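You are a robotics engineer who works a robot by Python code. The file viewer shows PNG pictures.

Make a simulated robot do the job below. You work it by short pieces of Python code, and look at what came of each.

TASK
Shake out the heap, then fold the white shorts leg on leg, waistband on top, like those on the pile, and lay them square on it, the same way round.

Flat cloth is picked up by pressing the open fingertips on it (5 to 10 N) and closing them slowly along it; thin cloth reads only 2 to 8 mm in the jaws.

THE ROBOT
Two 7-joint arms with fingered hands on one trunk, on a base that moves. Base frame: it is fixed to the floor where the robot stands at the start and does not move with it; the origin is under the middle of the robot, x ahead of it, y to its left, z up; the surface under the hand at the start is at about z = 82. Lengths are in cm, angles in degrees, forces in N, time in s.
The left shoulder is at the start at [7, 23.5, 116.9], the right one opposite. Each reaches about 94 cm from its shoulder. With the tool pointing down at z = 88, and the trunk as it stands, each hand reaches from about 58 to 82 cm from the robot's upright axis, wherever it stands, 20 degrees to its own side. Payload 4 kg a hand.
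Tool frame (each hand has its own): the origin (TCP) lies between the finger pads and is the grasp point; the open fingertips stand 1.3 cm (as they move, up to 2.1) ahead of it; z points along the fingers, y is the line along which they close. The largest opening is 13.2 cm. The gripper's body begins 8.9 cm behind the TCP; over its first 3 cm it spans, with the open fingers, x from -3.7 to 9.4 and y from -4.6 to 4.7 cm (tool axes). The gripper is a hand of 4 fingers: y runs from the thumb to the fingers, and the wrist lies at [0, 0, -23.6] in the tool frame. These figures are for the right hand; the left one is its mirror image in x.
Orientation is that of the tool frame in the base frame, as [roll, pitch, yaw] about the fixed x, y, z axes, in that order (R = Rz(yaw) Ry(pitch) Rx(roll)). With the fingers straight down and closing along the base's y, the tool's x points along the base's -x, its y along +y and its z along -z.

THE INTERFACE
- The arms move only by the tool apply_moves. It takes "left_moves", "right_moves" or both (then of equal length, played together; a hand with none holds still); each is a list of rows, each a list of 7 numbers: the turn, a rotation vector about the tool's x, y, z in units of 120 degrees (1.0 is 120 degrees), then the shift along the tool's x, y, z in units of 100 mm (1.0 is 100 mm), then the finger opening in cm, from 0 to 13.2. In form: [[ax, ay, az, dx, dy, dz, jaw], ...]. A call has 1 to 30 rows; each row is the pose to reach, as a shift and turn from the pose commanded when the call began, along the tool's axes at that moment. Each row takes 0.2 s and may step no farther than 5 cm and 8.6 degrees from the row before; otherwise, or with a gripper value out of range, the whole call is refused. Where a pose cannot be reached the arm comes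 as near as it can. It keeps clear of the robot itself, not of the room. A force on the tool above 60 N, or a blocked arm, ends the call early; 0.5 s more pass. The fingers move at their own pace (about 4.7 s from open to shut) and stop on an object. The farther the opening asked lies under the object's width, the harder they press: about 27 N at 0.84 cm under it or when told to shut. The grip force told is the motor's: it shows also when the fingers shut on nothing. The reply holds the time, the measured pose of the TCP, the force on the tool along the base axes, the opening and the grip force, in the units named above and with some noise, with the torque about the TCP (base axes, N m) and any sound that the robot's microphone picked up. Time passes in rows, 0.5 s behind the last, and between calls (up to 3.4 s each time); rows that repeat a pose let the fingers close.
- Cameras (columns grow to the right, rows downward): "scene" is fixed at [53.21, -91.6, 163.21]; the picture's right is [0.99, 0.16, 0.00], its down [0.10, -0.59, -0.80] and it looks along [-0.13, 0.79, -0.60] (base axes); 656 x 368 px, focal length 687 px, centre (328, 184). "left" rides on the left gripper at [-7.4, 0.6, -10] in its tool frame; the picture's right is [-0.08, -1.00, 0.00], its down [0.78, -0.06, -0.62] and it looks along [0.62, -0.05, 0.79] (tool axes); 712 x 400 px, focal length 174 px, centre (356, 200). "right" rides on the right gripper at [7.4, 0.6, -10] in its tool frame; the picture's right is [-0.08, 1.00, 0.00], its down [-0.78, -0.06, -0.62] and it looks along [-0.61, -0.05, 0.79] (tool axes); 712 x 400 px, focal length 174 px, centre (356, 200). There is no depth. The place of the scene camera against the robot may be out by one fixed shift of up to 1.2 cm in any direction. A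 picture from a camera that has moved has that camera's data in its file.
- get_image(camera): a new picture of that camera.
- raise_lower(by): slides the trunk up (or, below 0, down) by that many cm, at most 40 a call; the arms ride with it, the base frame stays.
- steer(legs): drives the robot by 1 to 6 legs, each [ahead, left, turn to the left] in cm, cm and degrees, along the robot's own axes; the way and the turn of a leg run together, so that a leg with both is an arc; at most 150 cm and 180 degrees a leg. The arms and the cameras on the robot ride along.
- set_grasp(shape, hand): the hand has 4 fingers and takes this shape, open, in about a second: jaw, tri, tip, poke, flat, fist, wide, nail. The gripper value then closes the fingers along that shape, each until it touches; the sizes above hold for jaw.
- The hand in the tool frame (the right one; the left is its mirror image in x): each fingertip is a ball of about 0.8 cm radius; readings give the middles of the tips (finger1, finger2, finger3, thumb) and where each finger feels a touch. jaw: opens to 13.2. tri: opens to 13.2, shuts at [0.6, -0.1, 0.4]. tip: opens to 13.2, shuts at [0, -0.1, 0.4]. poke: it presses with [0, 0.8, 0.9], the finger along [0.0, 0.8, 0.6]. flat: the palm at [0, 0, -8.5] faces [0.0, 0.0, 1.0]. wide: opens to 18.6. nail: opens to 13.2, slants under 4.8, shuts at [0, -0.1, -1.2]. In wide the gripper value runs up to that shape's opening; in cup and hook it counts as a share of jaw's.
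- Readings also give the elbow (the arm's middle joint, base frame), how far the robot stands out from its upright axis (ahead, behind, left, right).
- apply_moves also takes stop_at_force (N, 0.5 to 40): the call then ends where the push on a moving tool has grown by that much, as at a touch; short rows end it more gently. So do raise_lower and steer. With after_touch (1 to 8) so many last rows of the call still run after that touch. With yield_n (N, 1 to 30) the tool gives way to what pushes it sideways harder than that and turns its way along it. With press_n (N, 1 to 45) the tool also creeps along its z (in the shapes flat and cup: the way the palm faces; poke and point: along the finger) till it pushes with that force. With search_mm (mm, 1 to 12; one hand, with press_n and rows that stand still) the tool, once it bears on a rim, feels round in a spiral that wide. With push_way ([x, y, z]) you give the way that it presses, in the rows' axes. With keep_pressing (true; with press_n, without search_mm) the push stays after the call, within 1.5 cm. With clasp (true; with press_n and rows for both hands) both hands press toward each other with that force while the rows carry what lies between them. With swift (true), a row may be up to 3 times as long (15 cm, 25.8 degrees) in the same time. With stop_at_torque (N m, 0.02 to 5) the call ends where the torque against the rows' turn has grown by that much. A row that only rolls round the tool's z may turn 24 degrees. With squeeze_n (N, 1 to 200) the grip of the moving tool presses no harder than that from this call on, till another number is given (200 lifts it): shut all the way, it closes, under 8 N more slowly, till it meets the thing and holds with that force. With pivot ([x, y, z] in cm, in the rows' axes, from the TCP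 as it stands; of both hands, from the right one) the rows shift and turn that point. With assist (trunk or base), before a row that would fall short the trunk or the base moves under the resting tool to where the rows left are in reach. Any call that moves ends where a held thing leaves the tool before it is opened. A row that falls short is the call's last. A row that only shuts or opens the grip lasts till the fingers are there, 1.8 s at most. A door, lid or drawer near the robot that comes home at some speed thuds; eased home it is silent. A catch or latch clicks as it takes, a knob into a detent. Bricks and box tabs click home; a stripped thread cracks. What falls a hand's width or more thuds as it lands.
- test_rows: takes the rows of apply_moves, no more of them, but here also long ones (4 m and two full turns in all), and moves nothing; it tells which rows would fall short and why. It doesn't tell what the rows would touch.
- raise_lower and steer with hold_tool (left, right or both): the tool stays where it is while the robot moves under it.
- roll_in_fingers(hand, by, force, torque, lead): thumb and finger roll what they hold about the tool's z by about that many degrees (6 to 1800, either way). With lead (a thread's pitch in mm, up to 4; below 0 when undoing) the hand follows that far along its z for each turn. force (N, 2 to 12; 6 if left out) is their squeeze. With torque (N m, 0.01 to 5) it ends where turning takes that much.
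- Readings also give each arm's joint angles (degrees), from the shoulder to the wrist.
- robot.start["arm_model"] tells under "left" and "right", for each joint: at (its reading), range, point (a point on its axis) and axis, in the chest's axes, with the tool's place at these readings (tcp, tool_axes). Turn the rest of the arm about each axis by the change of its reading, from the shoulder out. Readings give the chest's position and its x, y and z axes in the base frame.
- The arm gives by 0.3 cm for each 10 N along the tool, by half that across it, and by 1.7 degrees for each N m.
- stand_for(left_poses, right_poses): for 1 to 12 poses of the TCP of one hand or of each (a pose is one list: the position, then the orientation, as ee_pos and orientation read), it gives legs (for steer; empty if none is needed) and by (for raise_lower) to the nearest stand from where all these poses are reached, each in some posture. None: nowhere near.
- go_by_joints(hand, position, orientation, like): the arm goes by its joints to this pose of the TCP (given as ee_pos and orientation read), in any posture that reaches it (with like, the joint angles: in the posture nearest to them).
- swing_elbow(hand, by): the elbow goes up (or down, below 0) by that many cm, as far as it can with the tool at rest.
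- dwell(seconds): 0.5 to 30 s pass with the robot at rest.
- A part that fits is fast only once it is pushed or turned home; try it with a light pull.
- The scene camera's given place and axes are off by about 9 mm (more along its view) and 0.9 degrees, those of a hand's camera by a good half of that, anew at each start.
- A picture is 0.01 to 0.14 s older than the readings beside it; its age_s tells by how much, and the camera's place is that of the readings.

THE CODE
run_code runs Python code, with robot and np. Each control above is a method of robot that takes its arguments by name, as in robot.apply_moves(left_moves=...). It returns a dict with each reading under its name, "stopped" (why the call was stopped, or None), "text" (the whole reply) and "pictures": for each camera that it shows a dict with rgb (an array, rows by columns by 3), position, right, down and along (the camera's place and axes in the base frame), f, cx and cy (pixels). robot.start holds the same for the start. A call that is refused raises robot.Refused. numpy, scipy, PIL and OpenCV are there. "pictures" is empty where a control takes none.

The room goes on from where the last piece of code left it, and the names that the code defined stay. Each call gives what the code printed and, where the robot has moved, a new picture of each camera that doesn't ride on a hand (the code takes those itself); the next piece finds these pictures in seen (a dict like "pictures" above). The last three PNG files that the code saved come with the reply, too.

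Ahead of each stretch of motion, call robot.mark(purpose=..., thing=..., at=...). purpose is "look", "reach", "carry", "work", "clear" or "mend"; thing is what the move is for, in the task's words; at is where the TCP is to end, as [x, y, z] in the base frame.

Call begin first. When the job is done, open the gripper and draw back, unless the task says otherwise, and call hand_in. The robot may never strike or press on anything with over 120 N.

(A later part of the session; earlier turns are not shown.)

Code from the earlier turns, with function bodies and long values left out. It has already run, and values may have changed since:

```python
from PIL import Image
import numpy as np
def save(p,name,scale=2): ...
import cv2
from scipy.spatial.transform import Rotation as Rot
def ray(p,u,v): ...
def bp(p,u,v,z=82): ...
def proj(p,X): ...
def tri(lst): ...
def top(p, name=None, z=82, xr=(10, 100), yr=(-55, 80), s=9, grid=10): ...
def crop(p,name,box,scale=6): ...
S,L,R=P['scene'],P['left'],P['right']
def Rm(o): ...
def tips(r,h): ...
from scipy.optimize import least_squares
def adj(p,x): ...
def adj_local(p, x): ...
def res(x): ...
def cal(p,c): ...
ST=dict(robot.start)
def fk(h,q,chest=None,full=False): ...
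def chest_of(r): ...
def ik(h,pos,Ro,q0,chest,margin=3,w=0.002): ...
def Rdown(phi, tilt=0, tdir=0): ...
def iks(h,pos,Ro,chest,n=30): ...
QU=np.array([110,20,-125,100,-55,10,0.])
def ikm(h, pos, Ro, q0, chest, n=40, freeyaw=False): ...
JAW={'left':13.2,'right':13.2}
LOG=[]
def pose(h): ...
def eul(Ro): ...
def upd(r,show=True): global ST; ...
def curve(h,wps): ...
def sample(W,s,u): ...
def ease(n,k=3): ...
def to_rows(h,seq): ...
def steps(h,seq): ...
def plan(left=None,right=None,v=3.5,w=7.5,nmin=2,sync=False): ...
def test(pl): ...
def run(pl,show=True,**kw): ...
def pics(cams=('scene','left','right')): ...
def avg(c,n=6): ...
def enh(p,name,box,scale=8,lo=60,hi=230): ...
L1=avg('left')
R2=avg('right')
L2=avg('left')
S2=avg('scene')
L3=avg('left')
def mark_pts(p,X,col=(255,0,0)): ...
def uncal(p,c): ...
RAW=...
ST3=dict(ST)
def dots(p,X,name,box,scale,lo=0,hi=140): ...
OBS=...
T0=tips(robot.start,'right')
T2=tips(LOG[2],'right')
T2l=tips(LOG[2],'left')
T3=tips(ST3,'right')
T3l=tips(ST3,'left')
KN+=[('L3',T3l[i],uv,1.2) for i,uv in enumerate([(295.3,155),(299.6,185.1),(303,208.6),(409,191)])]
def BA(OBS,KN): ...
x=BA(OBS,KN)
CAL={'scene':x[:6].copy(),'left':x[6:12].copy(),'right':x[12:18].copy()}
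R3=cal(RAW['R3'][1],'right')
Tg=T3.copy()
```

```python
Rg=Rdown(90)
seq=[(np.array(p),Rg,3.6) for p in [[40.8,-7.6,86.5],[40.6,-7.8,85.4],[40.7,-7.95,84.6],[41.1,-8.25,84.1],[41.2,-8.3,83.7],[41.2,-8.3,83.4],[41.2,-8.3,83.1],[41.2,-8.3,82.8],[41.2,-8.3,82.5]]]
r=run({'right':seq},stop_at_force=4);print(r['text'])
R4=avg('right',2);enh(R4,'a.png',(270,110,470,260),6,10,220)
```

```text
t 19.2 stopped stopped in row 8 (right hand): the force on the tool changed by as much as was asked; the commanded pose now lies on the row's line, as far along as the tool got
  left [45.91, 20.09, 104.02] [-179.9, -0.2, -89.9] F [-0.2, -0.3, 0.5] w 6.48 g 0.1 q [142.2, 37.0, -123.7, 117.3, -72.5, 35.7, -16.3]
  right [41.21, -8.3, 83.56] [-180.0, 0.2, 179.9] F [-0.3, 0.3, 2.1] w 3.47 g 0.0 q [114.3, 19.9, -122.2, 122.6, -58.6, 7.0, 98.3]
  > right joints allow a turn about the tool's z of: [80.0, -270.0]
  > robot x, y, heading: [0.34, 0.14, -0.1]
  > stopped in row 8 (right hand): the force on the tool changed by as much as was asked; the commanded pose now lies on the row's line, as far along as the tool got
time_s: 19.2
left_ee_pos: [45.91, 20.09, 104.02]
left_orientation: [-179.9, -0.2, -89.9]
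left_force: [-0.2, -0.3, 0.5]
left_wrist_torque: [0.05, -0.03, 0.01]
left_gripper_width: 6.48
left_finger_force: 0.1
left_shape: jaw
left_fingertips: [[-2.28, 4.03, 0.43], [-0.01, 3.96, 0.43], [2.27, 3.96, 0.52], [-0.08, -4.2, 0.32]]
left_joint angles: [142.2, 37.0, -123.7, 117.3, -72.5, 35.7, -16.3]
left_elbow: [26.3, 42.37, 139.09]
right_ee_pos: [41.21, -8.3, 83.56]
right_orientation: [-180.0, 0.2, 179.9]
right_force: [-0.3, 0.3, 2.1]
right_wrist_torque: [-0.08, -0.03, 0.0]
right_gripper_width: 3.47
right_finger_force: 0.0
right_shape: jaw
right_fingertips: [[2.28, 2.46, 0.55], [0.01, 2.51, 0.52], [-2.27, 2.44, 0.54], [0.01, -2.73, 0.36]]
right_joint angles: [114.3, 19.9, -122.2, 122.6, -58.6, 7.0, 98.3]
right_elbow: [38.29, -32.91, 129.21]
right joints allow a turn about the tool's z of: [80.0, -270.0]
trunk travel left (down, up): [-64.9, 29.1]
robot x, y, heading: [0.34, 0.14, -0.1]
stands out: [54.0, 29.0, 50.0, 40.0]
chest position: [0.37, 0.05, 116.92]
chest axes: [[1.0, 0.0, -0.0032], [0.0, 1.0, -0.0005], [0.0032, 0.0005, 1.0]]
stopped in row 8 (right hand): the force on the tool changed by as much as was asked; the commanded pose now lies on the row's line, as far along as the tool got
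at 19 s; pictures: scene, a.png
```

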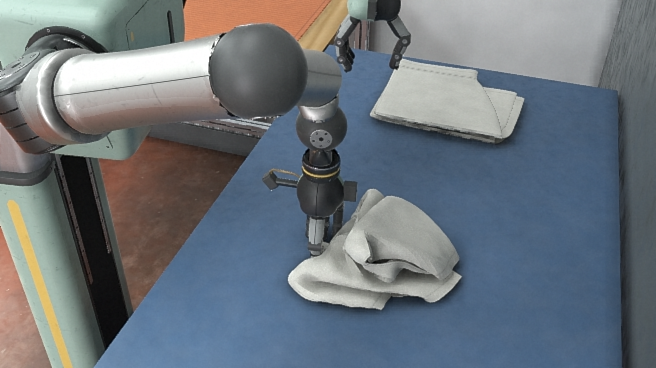

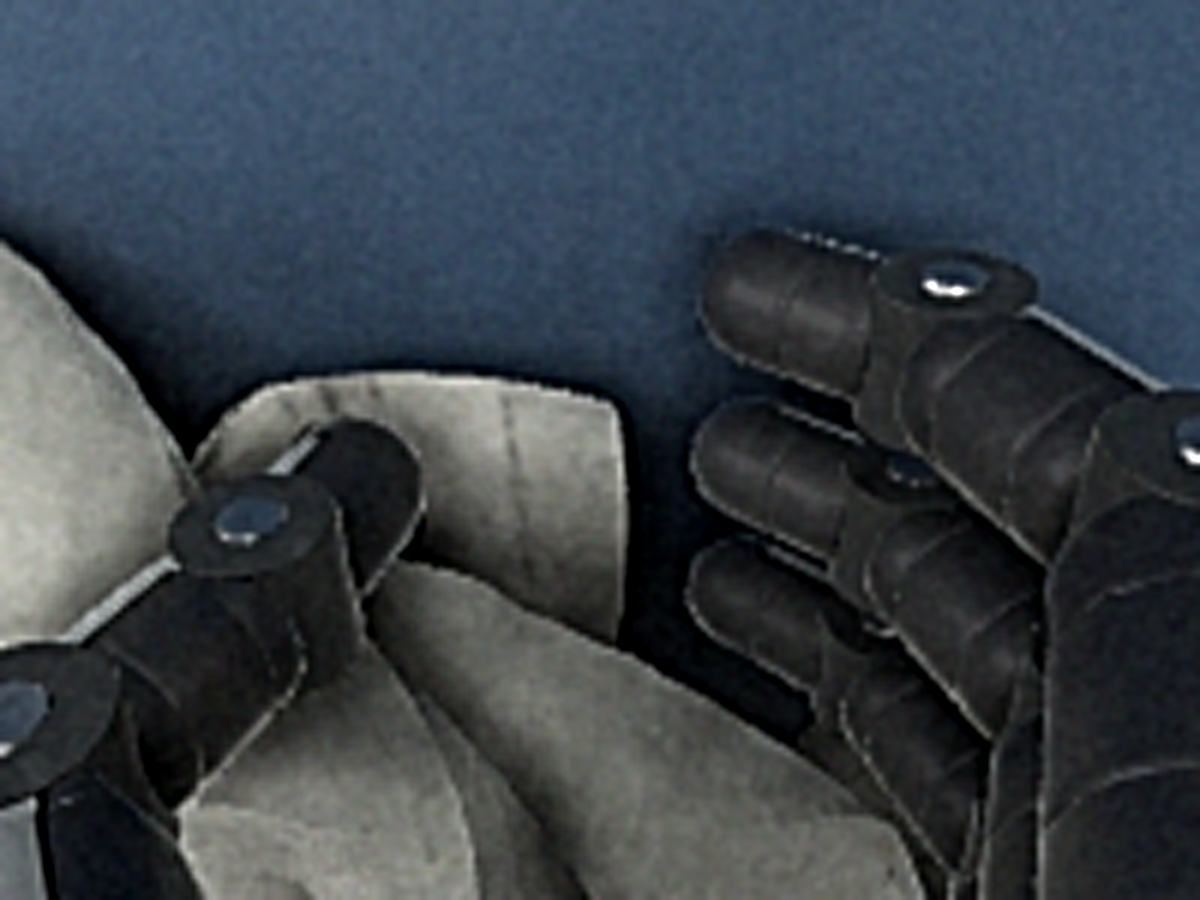

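```python
def pinch(hands,w0,press=6,step=0.5,pre=2):
    js=[w0]*pre+[float(j) for j in np.arange(w0-step,0.3,-step)]+[0,0]
    r=robot.apply_moves(**{h+'_moves':[[0,0,0,0,0,0,j] for j in js] for h in hands},press_n=press)
    for h in hands: JAW[h]=0
    upd(r)
    for h in hands: print(h,ST[h+'_fingertips'])
    return r
r=pinch(['right'],3.6);print([l for l in r['text'].split('\n') if 'right' in l])
R4=avg('right',2);enh(R4,'a.png',(270,110,470,260),6,10,220)
```

```text
t 23.6 stopped None
  left [45.91, 20.07, 104.03] [-179.9, -0.2, -89.9] F [0.1, -0.2, 0.5] w 6.48 g 0.1 q [142.2, 37.0, -123.7, 117.2, -72.5, 35.7, -16.4]
  right [41.23, -8.3, 83.27] [179.8, 0.2, 179.9] F [-0.5, -1.6, 6.5] w 0.27 g 27.0 q [113.8, 20.0, -122.2, 122.4, -58.5, 6.5, 98.0]
  > right_touch: [-, [0.0, 1.21, 1.53], -, -]
  > right joints allow a turn about the tool's z of: [80.0, -270.0]
  > robot x, y, heading: [0.34, 0.14, -0.1]
right [[2.3, -0.45, -0.07], [0.05, 1.35, 0.48], [-2.29, -0.09, 0.08], [-0.01, -0.34, 0.0]]
['right_ee_pos: [41.23, -8.3, 83.27]', 'right_orientation: [179.8, 0.2, 179.9]', 'right_force: [-0.5, -1.6, 6.5]', 'right_mean force: [-0.03, -0.27, 5.13]', 'right_wrist_torque: [0.07, 0.0, 0.02]', 'right_gripper_width: 0.27', 'right_finger_force: 27.0', 'right_shape: jaw', 'right_fingertips: [[2.3, -0.45, -0.07], [0.05, 1.35, 0.48], [-2.29, -0.09, 0.08], [-0.01, -0.34, 0.0]]', 'right_touch: [-, [0.0, 1.21, 1.53], -, -]', 'right_joint angles: [113.8, 20.0, -122.2, 122.4, -58.5, 6.5, 98.0]', 'right_elbow: [38.41, -33.01, 128.89]', "right joints allow a turn about the tool's z of: [80.0, -270.0]"]
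at 24 s; pictures: scene, a.png
```

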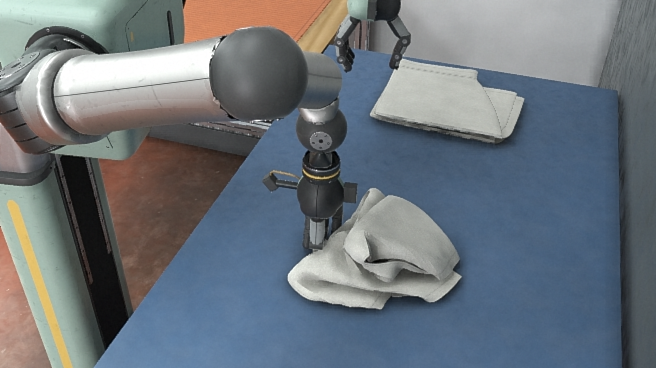

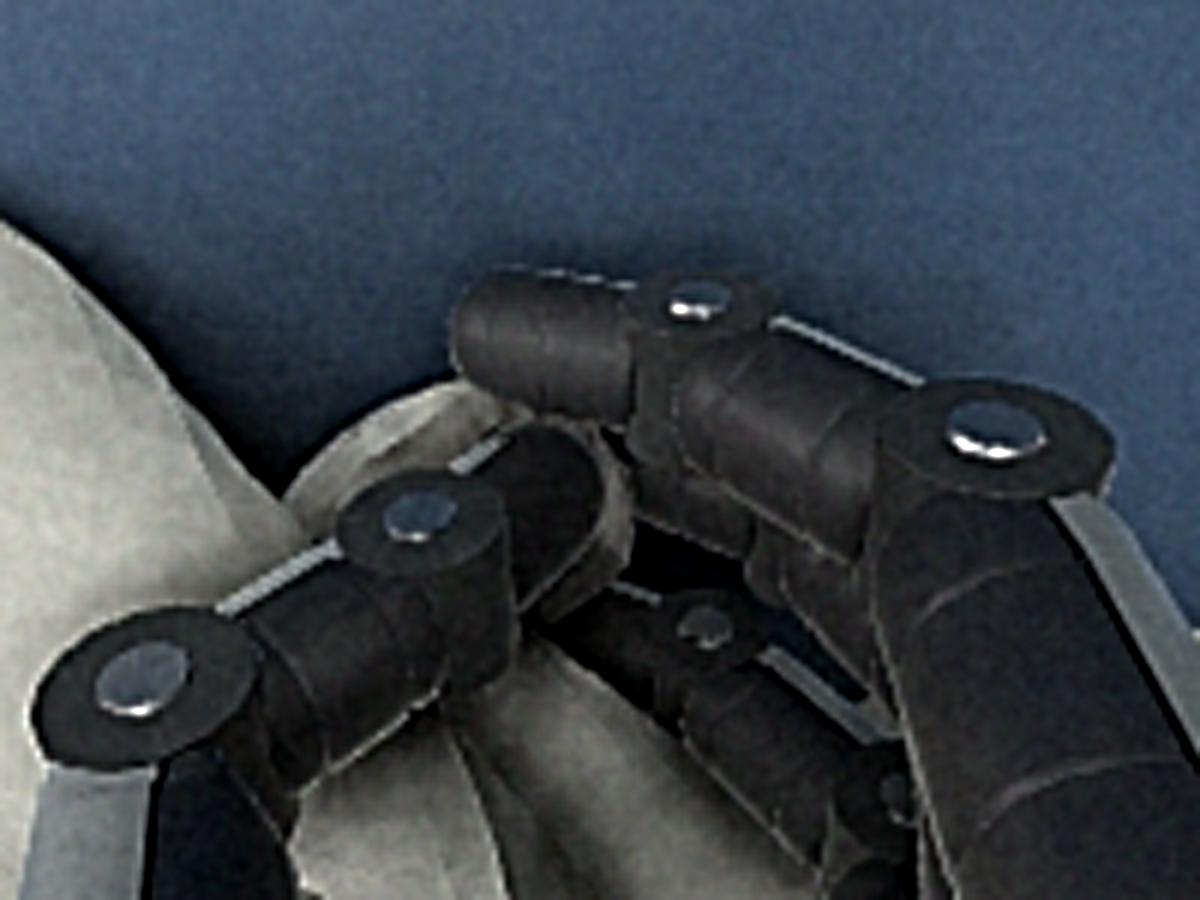

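```python
robot.mark(purpose='work',thing='lift the white shorts to shake them out',at=[41,-8,103])
upd(robot.raise_lower(by=20))
R5=avg('right',2);L5=avg('left',2);S5=avg('scene',2);save(R5,'right.png');save(L5,'left.png');save(S5,'scene.png')
```

```text
t 26.6 stopped None
  left [45.95, 20.13, 123.99] [-179.9, -0.2, -89.9] F [0.4, -0.1, 0.2] w 6.48 g 0.0 q [142.3, 37.1, -123.7, 117.5, -72.5, 35.7, -16.2]
  right [41.24, -8.22, 102.95] [179.8, 0.1, 179.9] F [0.0, 0.2, -0.9] w 0.0 g 26.8 q [113.5, 19.8, -122.4, 122.4, -58.3, 6.2, 98.1]
  > robot x, y, heading: [0.34, 0.14, -0.1]
at 27 s; pictures: scene, right.png, left.png, scene.png
```

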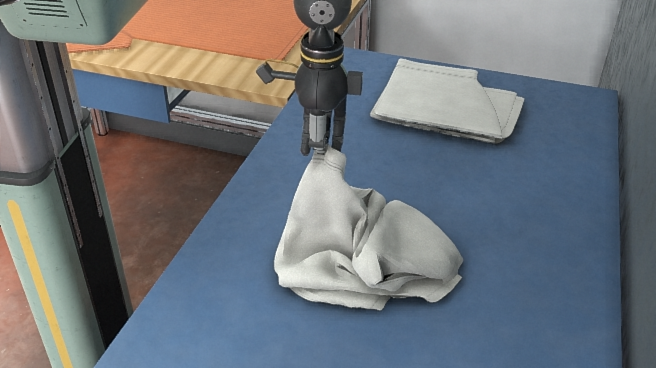

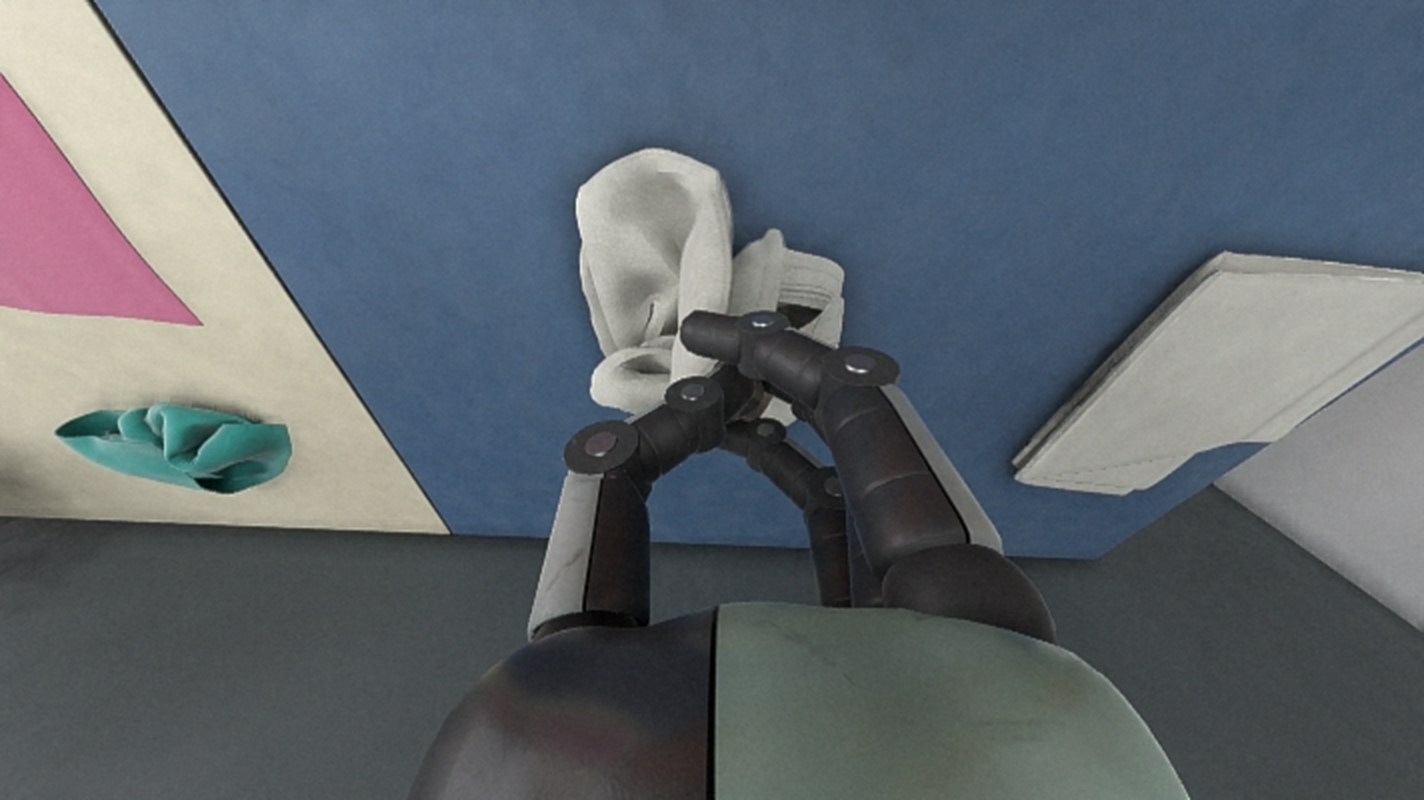

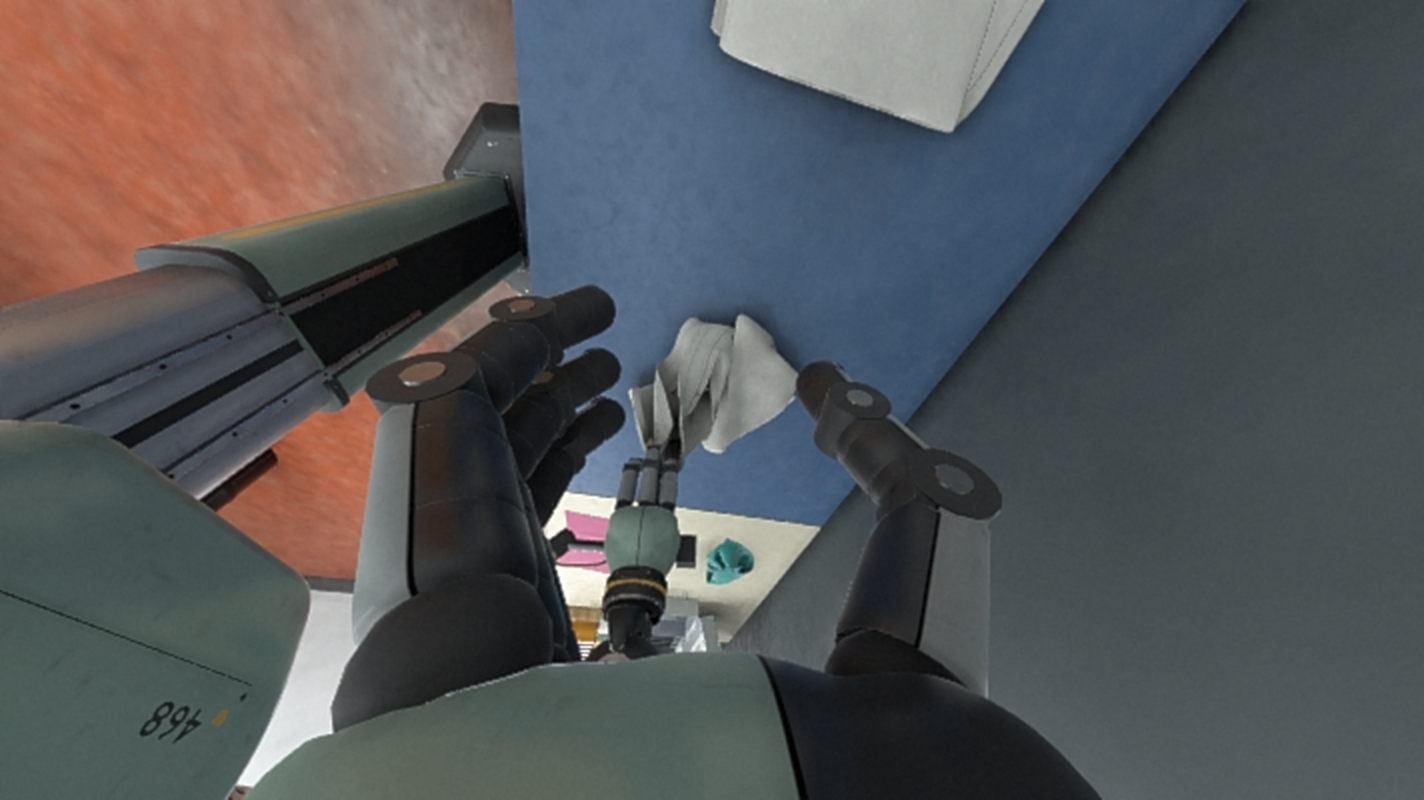

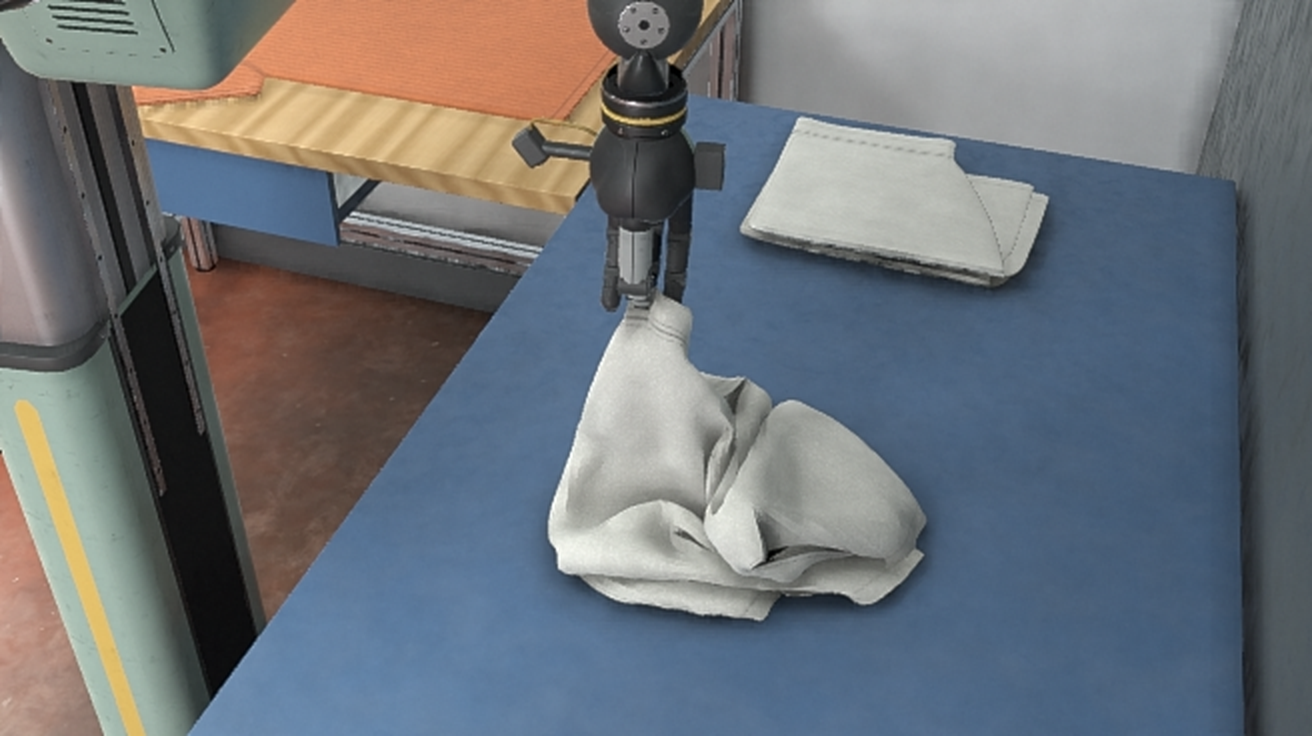

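```python
ch=chest_of(ST)
for pos,phi,tilt,td in [([50,-14,140],180,30,0),([52,-14,145],180,45,0),([52,-14,145],180,45,40),([52,-14,148],180,60,20),([55,-14,148],180,60,0)]:
    q,e,m=ikm('right',np.array(pos,float),Rdown(phi,tilt,td),QU,ch);print(pos,tilt,td,q.round(0),round(e,1),round(m),fk('right',q,ch,True)[2][3])
pl=plan(right=[([47,-10,122],Rdown(130,15,0),0),([55,-14,146],Rdown(180,45,0),0)],v=3.5)
test(pl)
```

```text
[50, -14, 140] 30 0 [ 159.   32. -116.  118.  -71.   27.   -7.] 0.0 11 [ 19.7 -39.1 165.5]
[52, -14, 145] 45 0 [ 161.   34. -111.  121.  -74.   15.   -5.] 0.0 9 [ 18.5 -40.2 165.4]
[52, -14, 145] 45 40 [ 147.   55. -102.  118.  -63.   24.  -11.] 0.0 21 [ 19.8 -50.1 155.5]
[52, -14, 148] 60 20 [152.  54. -99. 130. -67.   2.  -4.] 0.0 14 [ 18.5 -49.6 157. ]
[55, -14, 148] 60 0 [ 159.   35. -111.  124.  -73.   -2.   -2.] 0.0 11 [ 18.9 -40.7 164.9]
17 rows: every row is in reach
right fingertips at the last pose, as now bent (base frame): [[55.5, -16.2, 146.8], [54.4, -13.9, 144.4], [55.4, -11.6, 146.5], [54.9, -13.9, 146.1]]
at 27 s; pictures: scene
```

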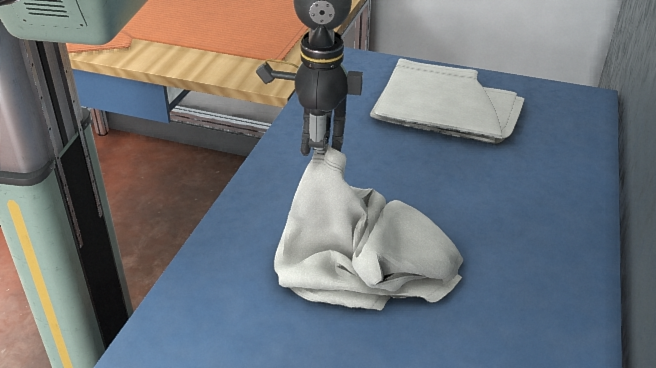

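```python
robot.mark(purpose='work',thing='lift the white shorts to shake them out',at=[54,-14,146])
pl=plan(right=[([47,-10,122],Rdown(130,15,25),0),([54,-14,146],Rdown(180,45,25),0)],v=3.5)
run(pl)
R5=avg('right',2);L5=avg('left',2);S5=avg('scene',2);save(R5,'right.png');save(L5,'left.png');save(S5,'scene.png')
```

```text
t 31.1 stopped None
  left [45.93, 20.02, 124.02] [-179.9, -0.1, -89.9] F [0.4, -0.3, 0.5] w 6.48 g 0.1 q [142.2, 37.0, -123.8, 117.3, -72.4, 35.7, -16.3]
  right [54.04, -13.92, 146.1] [-137.9, 17.0, -83.2] F [0.3, 0.2, -2.3] w 0.0 g 27.2 q [152.9, 46.8, -106.5, 116.3, -66.0, 17.8, -11.0]
  > right joints allow a turn about the tool's z of: [180.0, -160.0]
  > robot x, y, heading: [0.34, 0.14, -0.1]
at 32 s; pictures: scene, right.png, left.png, scene.png
```

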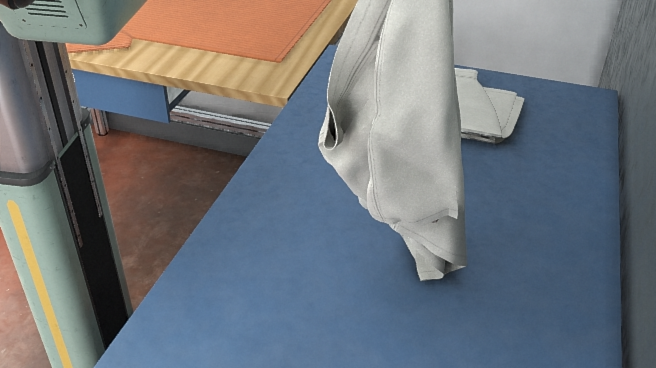

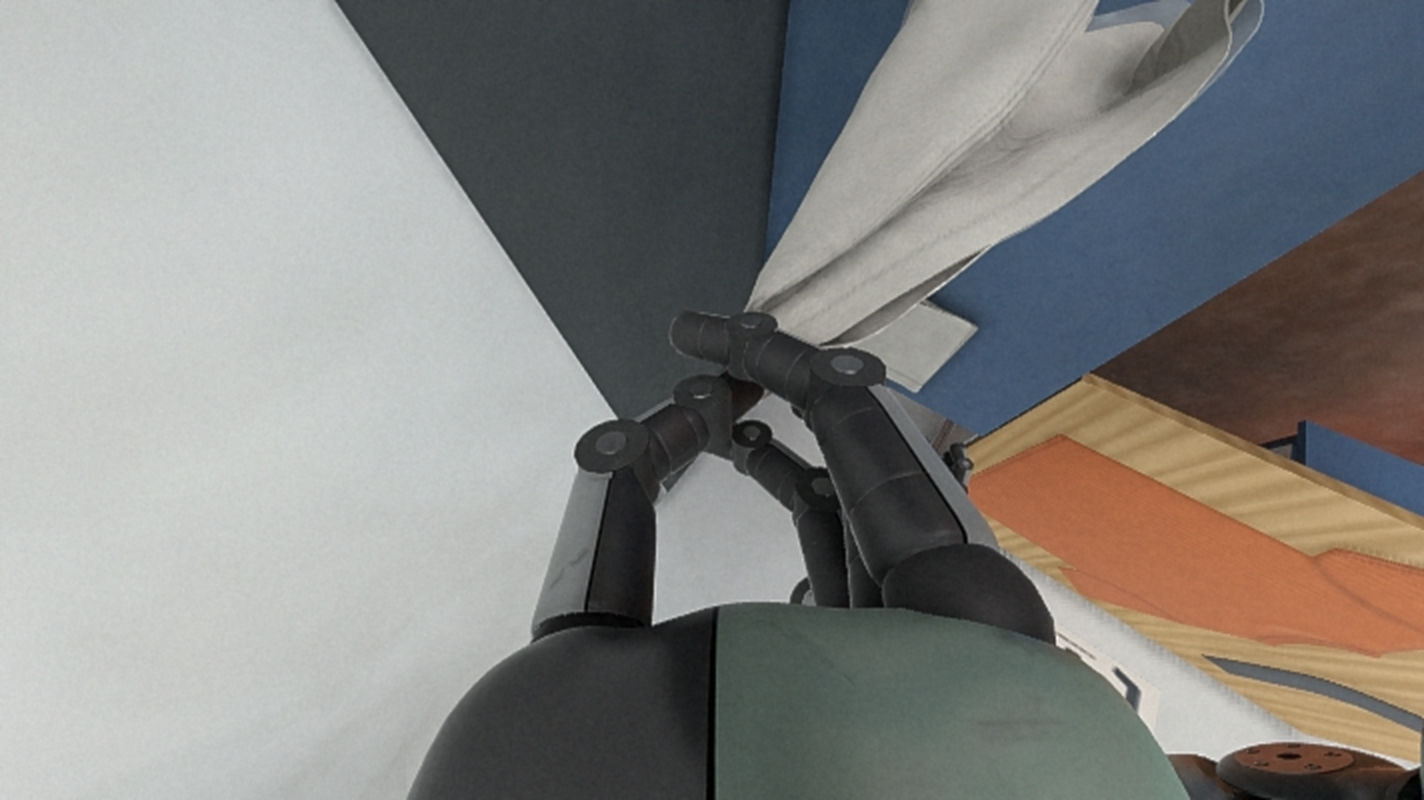

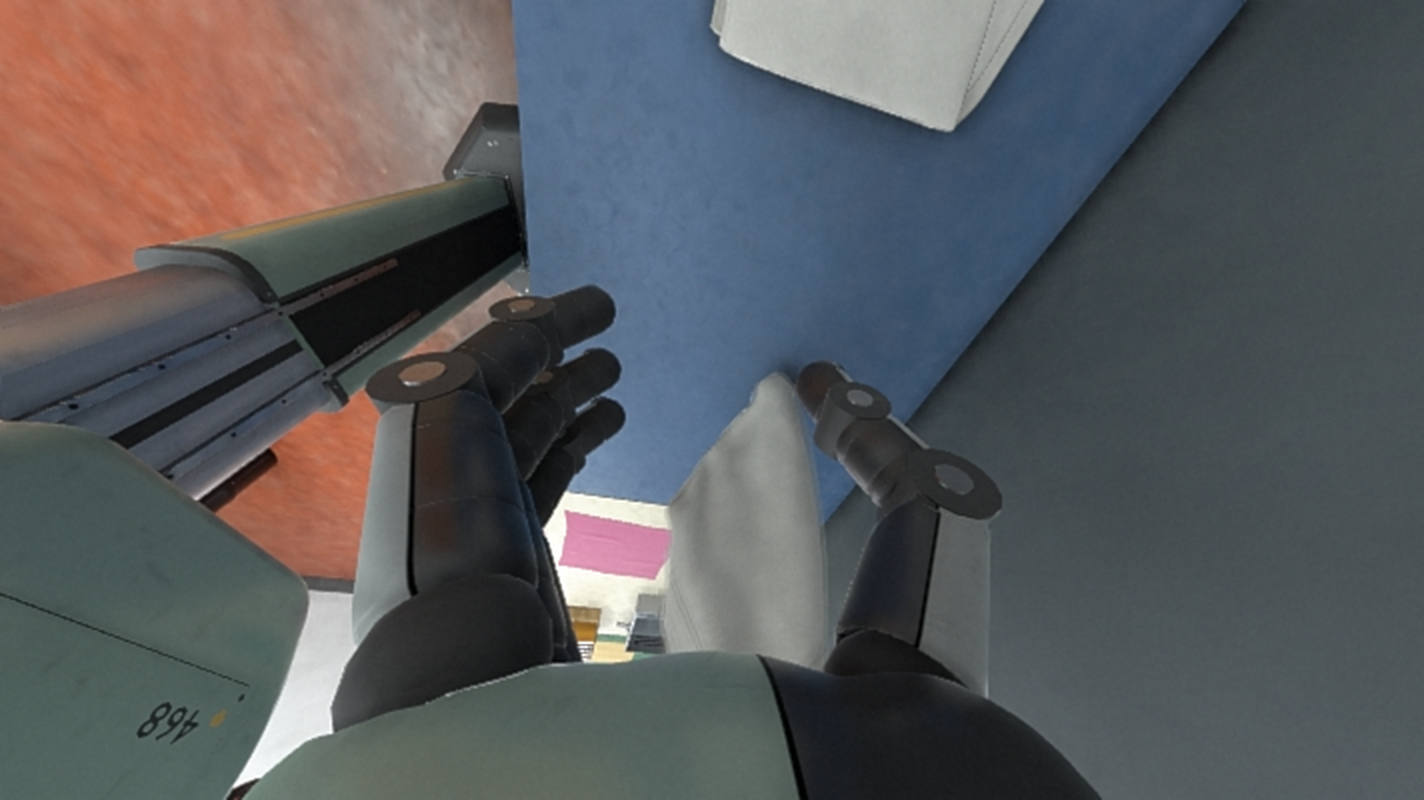

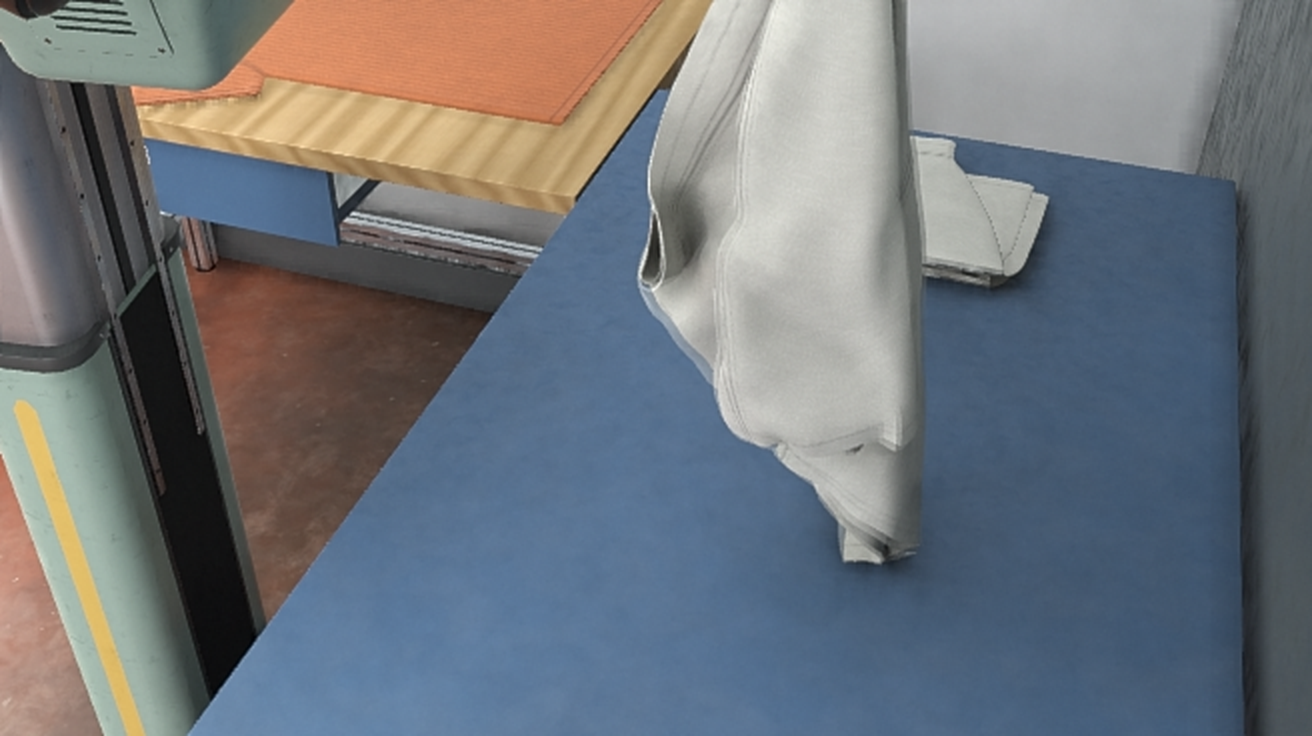

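```python
S5=avg('scene',1);R5=avg('right',1);L5=avg('left',1)
enh(S5,'a.png',(295,0,485,295),4,40,255);enh(R5,'b.png',(360,0,660,200),4,20,230);enh(L5,'c.png',(310,170,440,335),6,20,220)
```

```text
at 36 s; pictures: a.png, b.png, c.png
```

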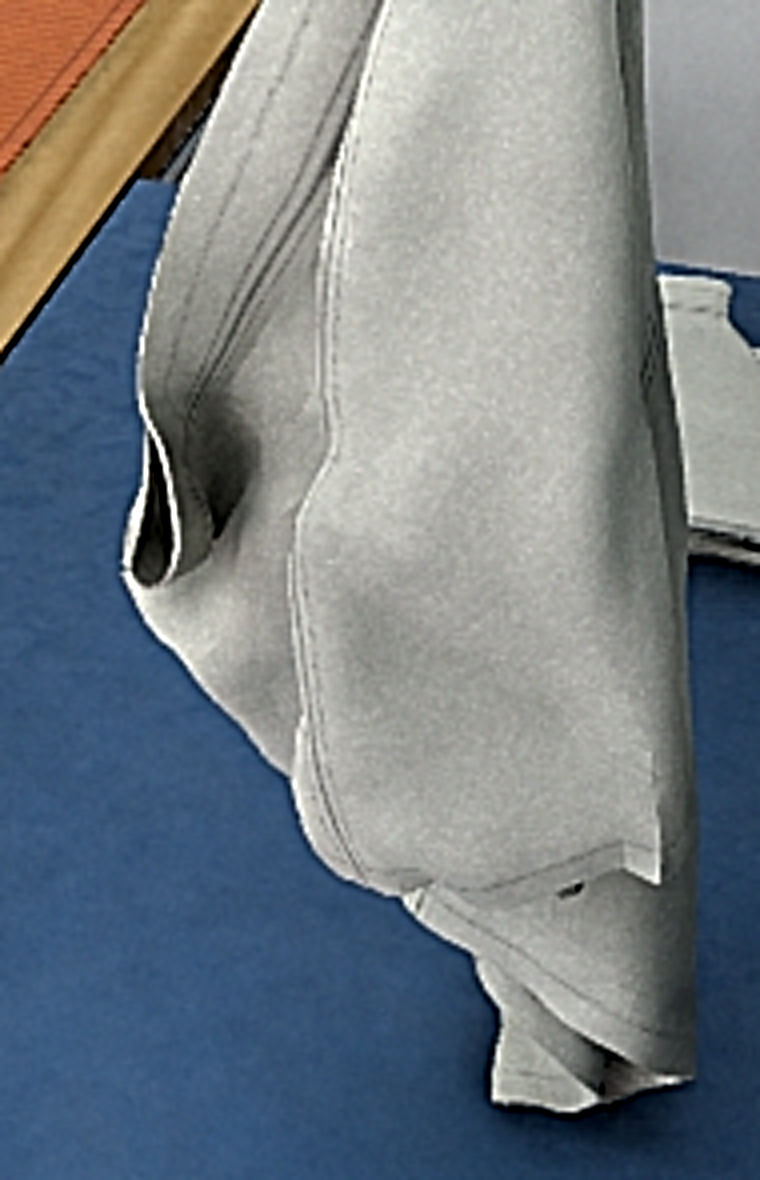

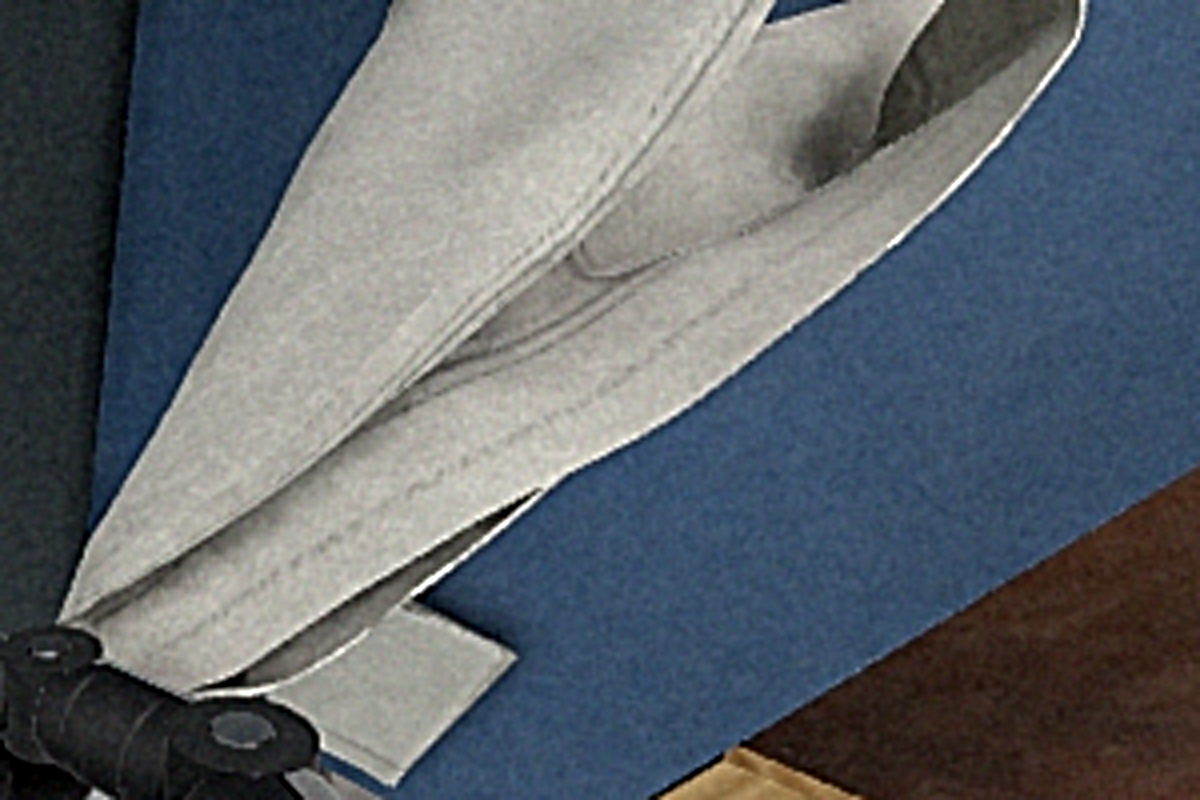

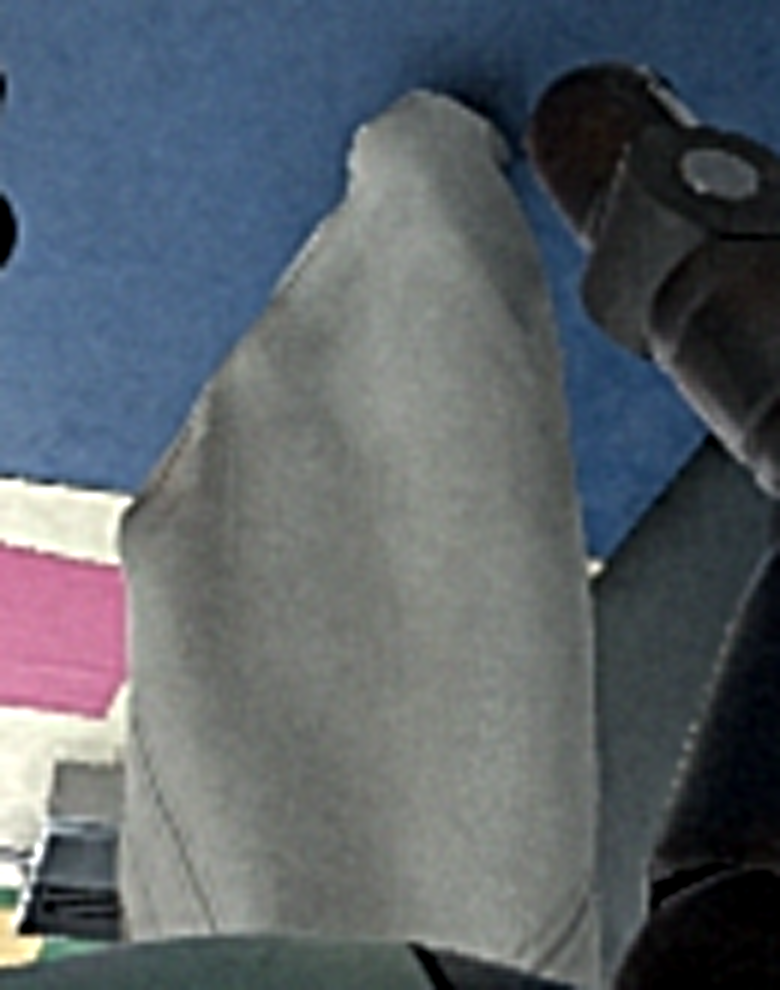

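```python
def along_ray(p,u,v,ys,others):
    o,d=ray(p,u,v)
    for y in ys:
        X=o+d*(y-o[1])/d[1]
        print(X.round(1),'dist',np.linalg.norm(X-pose('right')[0]).round(1),[proj(q,X)[0].round(0) for q in others])
for uv in [(332.5,147),(326,142),(330,95),(331.5,105)]:
    print(uv);along_ray(S5,*uv,[-30,-26,-22,-18,-14,-10],[R5,L5])
S6=avg('scene',5);R6=avg('right',5);L6=avg('left',5)
enh(S6,'a.png',(305,70,385,190),9,40,255);enh(R6,'b.png',(530,0,660,80),9,20,230)
```

```text
(332.5, 147)
[ 46.1 -30.  118.6] dist 32.8 [array([ 899., -456.]), array([341., 328.])]
[ 45.5 -26.  115.9] dist 33.6 [array([ 744., -205.]), array([340., 311.])]
[ 45.  -22.  113.1] dist 35.1 [array([673., -89.]), array([339., 294.])]
[ 44.4 -18.  110.4] dist 37.2 [array([632., -22.]), array([338., 277.])]
[ 43.9 -14.  107.6] dist 39.8 [array([605.,  21.]), array([337., 259.])]
[ 43.3 -10.  104.8] dist 42.8 [array([587.,  51.]), array([335., 241.])]
(326, 142)
[ 45.3 -30.  119.2] dist 32.5 [array([ 954., -495.]), array([338., 331.])]
[ 44.7 -26.  116.5] dist 33.3 [array([ 771., -215.]), array([337., 314.])]
[ 44.1 -22.  113.8] dist 34.8 [array([690., -92.]), array([335., 297.])]
[ 43.5 -18.  111.1] dist 36.8 [array([645., -22.]), array([334., 279.])]
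[ 42.9 -14.  108.3] dist 39.4 [array([615.,  22.]), array([333., 261.])]
[ 42.3 -10.  105.6] dist 42.3 [array([595.,  53.]), array([331., 243.])]
(330, 95)
[ 45.7 -30.  125.3] dist 27.6 [array([1071., -654.]), array([338., 361.])]
[ 45.1 -26.  123. ] dist 27.6 [array([ 787., -229.]), array([336., 344.])]
[ 44.6 -22.  120.6] dist 28.4 [array([687., -78.]), array([335., 327.])]
[ 44.  -18.  118.3] dist 29.9 [array([635.,  -1.]), array([333., 309.])]
[ 43.4 -14.  115.9] dist 32.0 [array([604.,  46.]), array([332., 291.])]
[ 42.8 -10.  113.6] dist 34.6 [array([582.,  78.]), array([330., 272.])]
(331.5, 105)
[ 45.9 -30.  124.1] dist 28.4 [array([1015., -595.]), array([339., 354.])]
[ 45.3 -26.  121.7] dist 28.6 [array([ 773., -222.]), array([338., 338.])]
[ 44.8 -22.  119.3] dist 29.5 [array([681., -80.]), array([336., 320.])]
[ 44.2 -18.  116.8] dist 31.1 [array([632.,  -5.]), array([335., 303.])]
[ 43.6 -14.  114.4] dist 33.3 [array([602.,  41.]), array([333., 284.])]
[ 43.1 -10.  112. ] dist 36.0 [array([582.,  72.]), array([332., 266.])]
at 39 s; pictures: a.png, b.png
```

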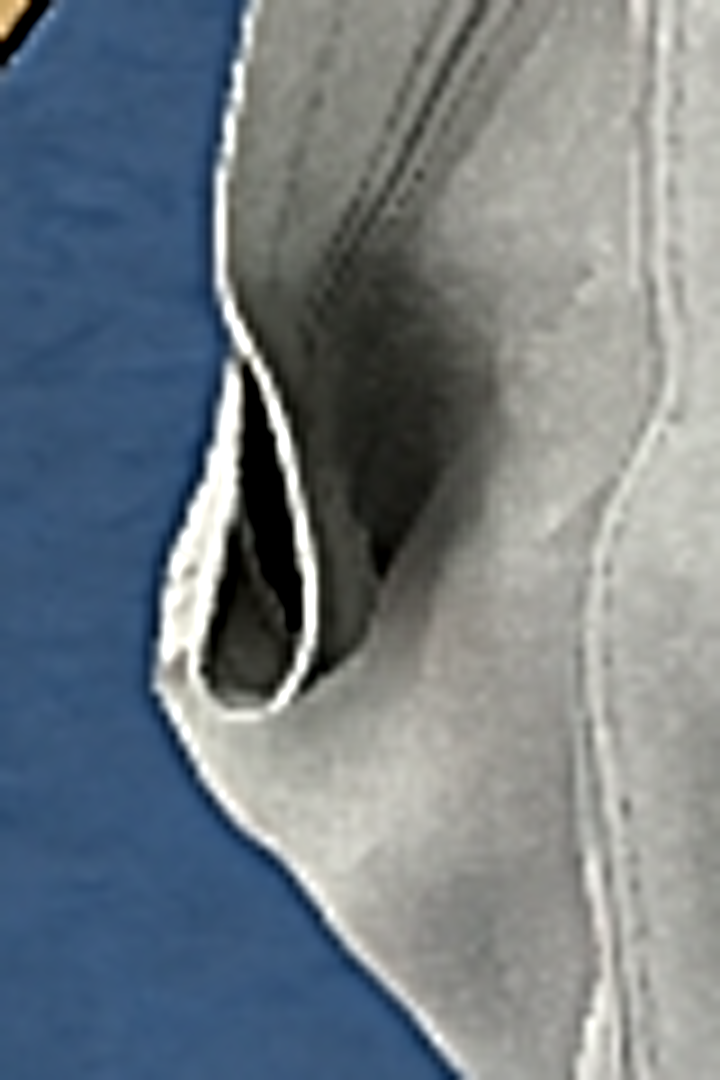

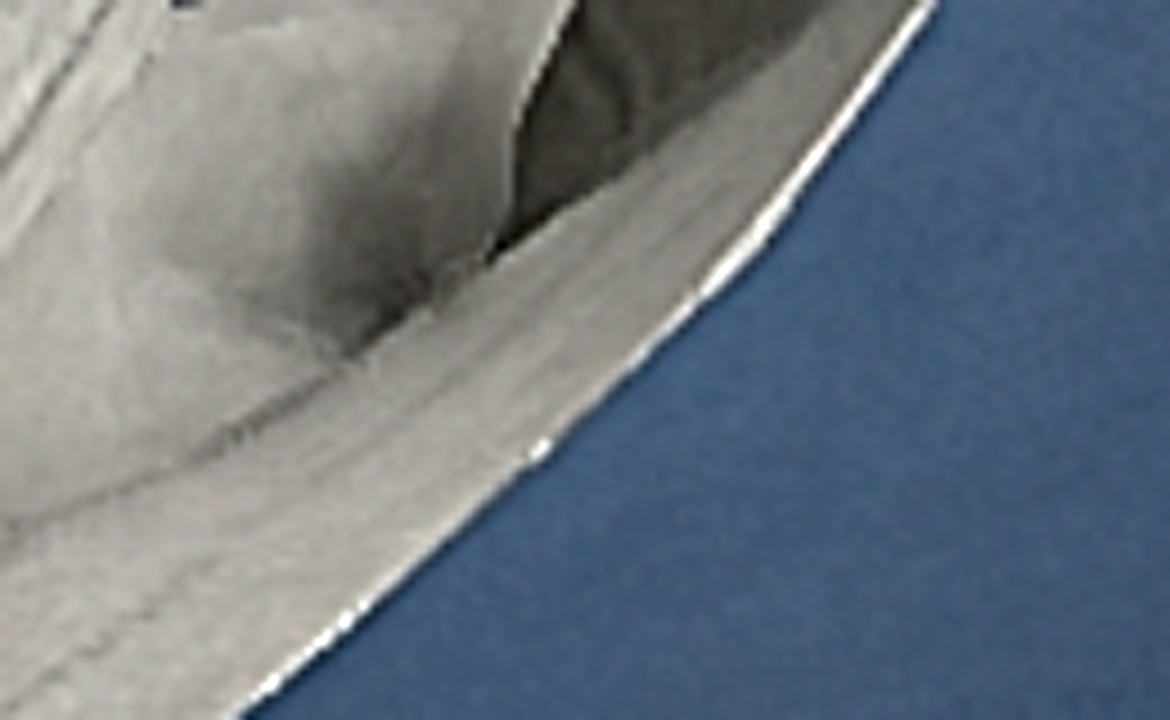

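```python
ch=chest_of(ST);qr=np.array(ST['right_joint angles']);ql=np.array(ST['left_joint angles'])
for pos,phi,tilt,td in [([58,-14,146],80,20,25),([58,-14,146],80,30,25),([58,-14,146],80,30,50),([58,-14,146],80,30,70),([58,-10,146],80,25,60),([58,-14,146],60,35,40)]:
    q,e,m=ikm('right',np.array(pos,float),Rdown(phi,tilt,td),qr,ch);print(pos,phi,tilt,td,q.round(0),round(e,1),round(m),fk('right',q,ch,True)[2][3])
for pos,psi,tilt in [([53,-4,111],-10,60),([53,-4,111],-30,60),([53,-4,111],-45,60),([45,0,116],-25,60),([53,-4,111],-20,45),([43,2,119],-25,55)]:
    q,e,m=ikm('left',np.array(pos,float),Rdown(psi-90,tilt,psi),ql,ch);print(pos,psi,tilt,q.round(0),round(e,1),round(m),fk('left',q,ch,True)[2][3])
```

```text
[58, -14, 146] 80 20 25 [ 155.   20. -128.   83.  -68.   50.   71.] 0.0 15 [ 22.9 -33.  166.6]
[58, -14, 146] 80 30 25 [ 153.   31. -119.   94.  -67.   35.   78.] 0.0 17 [ 22.4 -39.1 164.2]
[58, -14, 146] 80 30 50 [ 150.   34. -118.   88.  -65.   45.   75.] 0.0 19 [ 23.7 -40.8 162.3]
[58, -14, 146] 80 30 70 [ 147.   31. -122.   79.  -65.   58.   71.] 0.0 19 [ 25.2 -39.3 162.3]
[58, -10, 146] 80 25 60 [ 149.   24. -121.   80.  -65.   55.   75.] 0.0 19 [ 25.5 -35.3 164.1]
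[58, -14, 146] 60 35 40 [ 149.   39. -112.   96.  -65.   34.   99.] 0.0 19 [ 23.1 -43.3 160.8]
[53, -4, 111] -10 60 [ 119.  -15. -129.  122.  -75.  -47.  135.] 0.0 8 [ 36.7  12.  151.2]
[53, -4, 111] -30 60 [  92.   30. -112.  129.  -27.  -61.   36.] 0.0 15 [ 38.7  38.4 137. ]
[53, -4, 111] -45 60 [  86.   41. -108.  127.  -12.  -41.    7.] 0.0 17 [ 35.   44.3 134.2]
[45, 0, 116] -25 60 [ 117.    2. -119.  142.  -82.  -57.  125.] 2.2 2 [ 38.8  22.  151.4]
[53, -4, 111] -20 45 [ 110.   11. -114.  122.  -62.  -38.   88.] 0.0 22 [ 40.1  27.3 147.7]
[43, 2, 119] -25 55 [ 114.   15. -102.  142.  -82.  -41.  106.] 4.8 2 [ 38.8  29.7 150.2]
at 39 s; pictures: none, as the robot has not moved
```

```python
pl=plan(right=[([61,-14,147.5],Rdown(75,25,55),0)],left=[([49,5,121],Rdown(-125,45,-35),5)],w=6.5)
test(pl)
print(ikm('left',np.array([49,5,121.]),Rdown(-125,45,-35),ql,ch))
```

```text
21 rows: every row is in reach
left fingertips at the last pose, as now bent (base frame): [[45.6, 2.4, 119.0], [47.0, 1.5, 120.7], [48.3, 0.5, 122.3], [51.6, 8.2, 120.7]]
right fingertips at the last pose, as now bent (base frame): [[58.5, -14.6, 146.9], [61.6, -11.9, 147.3], [62.8, -15.9, 147.5], [61.1, -13.4, 147.8]]
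(array([ 117.3,   44. , -102.9,  140. ,  -57. ,  -22.1,   59.4]), np.float64(0.003864510352613306), np.float64(3.9909633399474274))
at 39 s; pictures: scene
```

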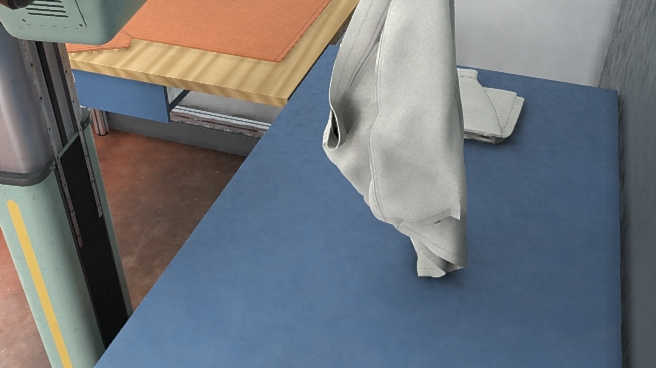

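```python
robot.mark(purpose='reach',thing='other waistband corner of the white shorts',at=[58,-3,112])
pl=plan(right=[([61,-14,147.5],Rdown(75,25,55),0)],left=[([50,5,120],Rdown(-125,45,-35),5)],w=6.5)
run(pl)
```

```text
t 44.7 stopped None
  left [49.96, 4.95, 119.99] [-179.8, -44.8, -35.1] F [-1.2, -0.4, -1.8] w 5.06 g 0.2 q [124.9, 41.4, -114.3, 139.1, -48.3, -22.6, 58.7]
  right [61.06, -14.06, 147.54] [156.3, 8.3, 163.4] F [0.1, -0.1, -2.3] w 0.0 g 27.1 q [147.3, 22.5, -122.8, 69.4, -73.2, 55.6, 66.8]
  > left joints allow a turn about the tool's z of: [230.0, -110.0]
  > right joints allow a turn about the tool's z of: [110.0, -260.0]
  > robot x, y, heading: [0.34, 0.14, -0.1]
at 45 s; pictures: scene
```

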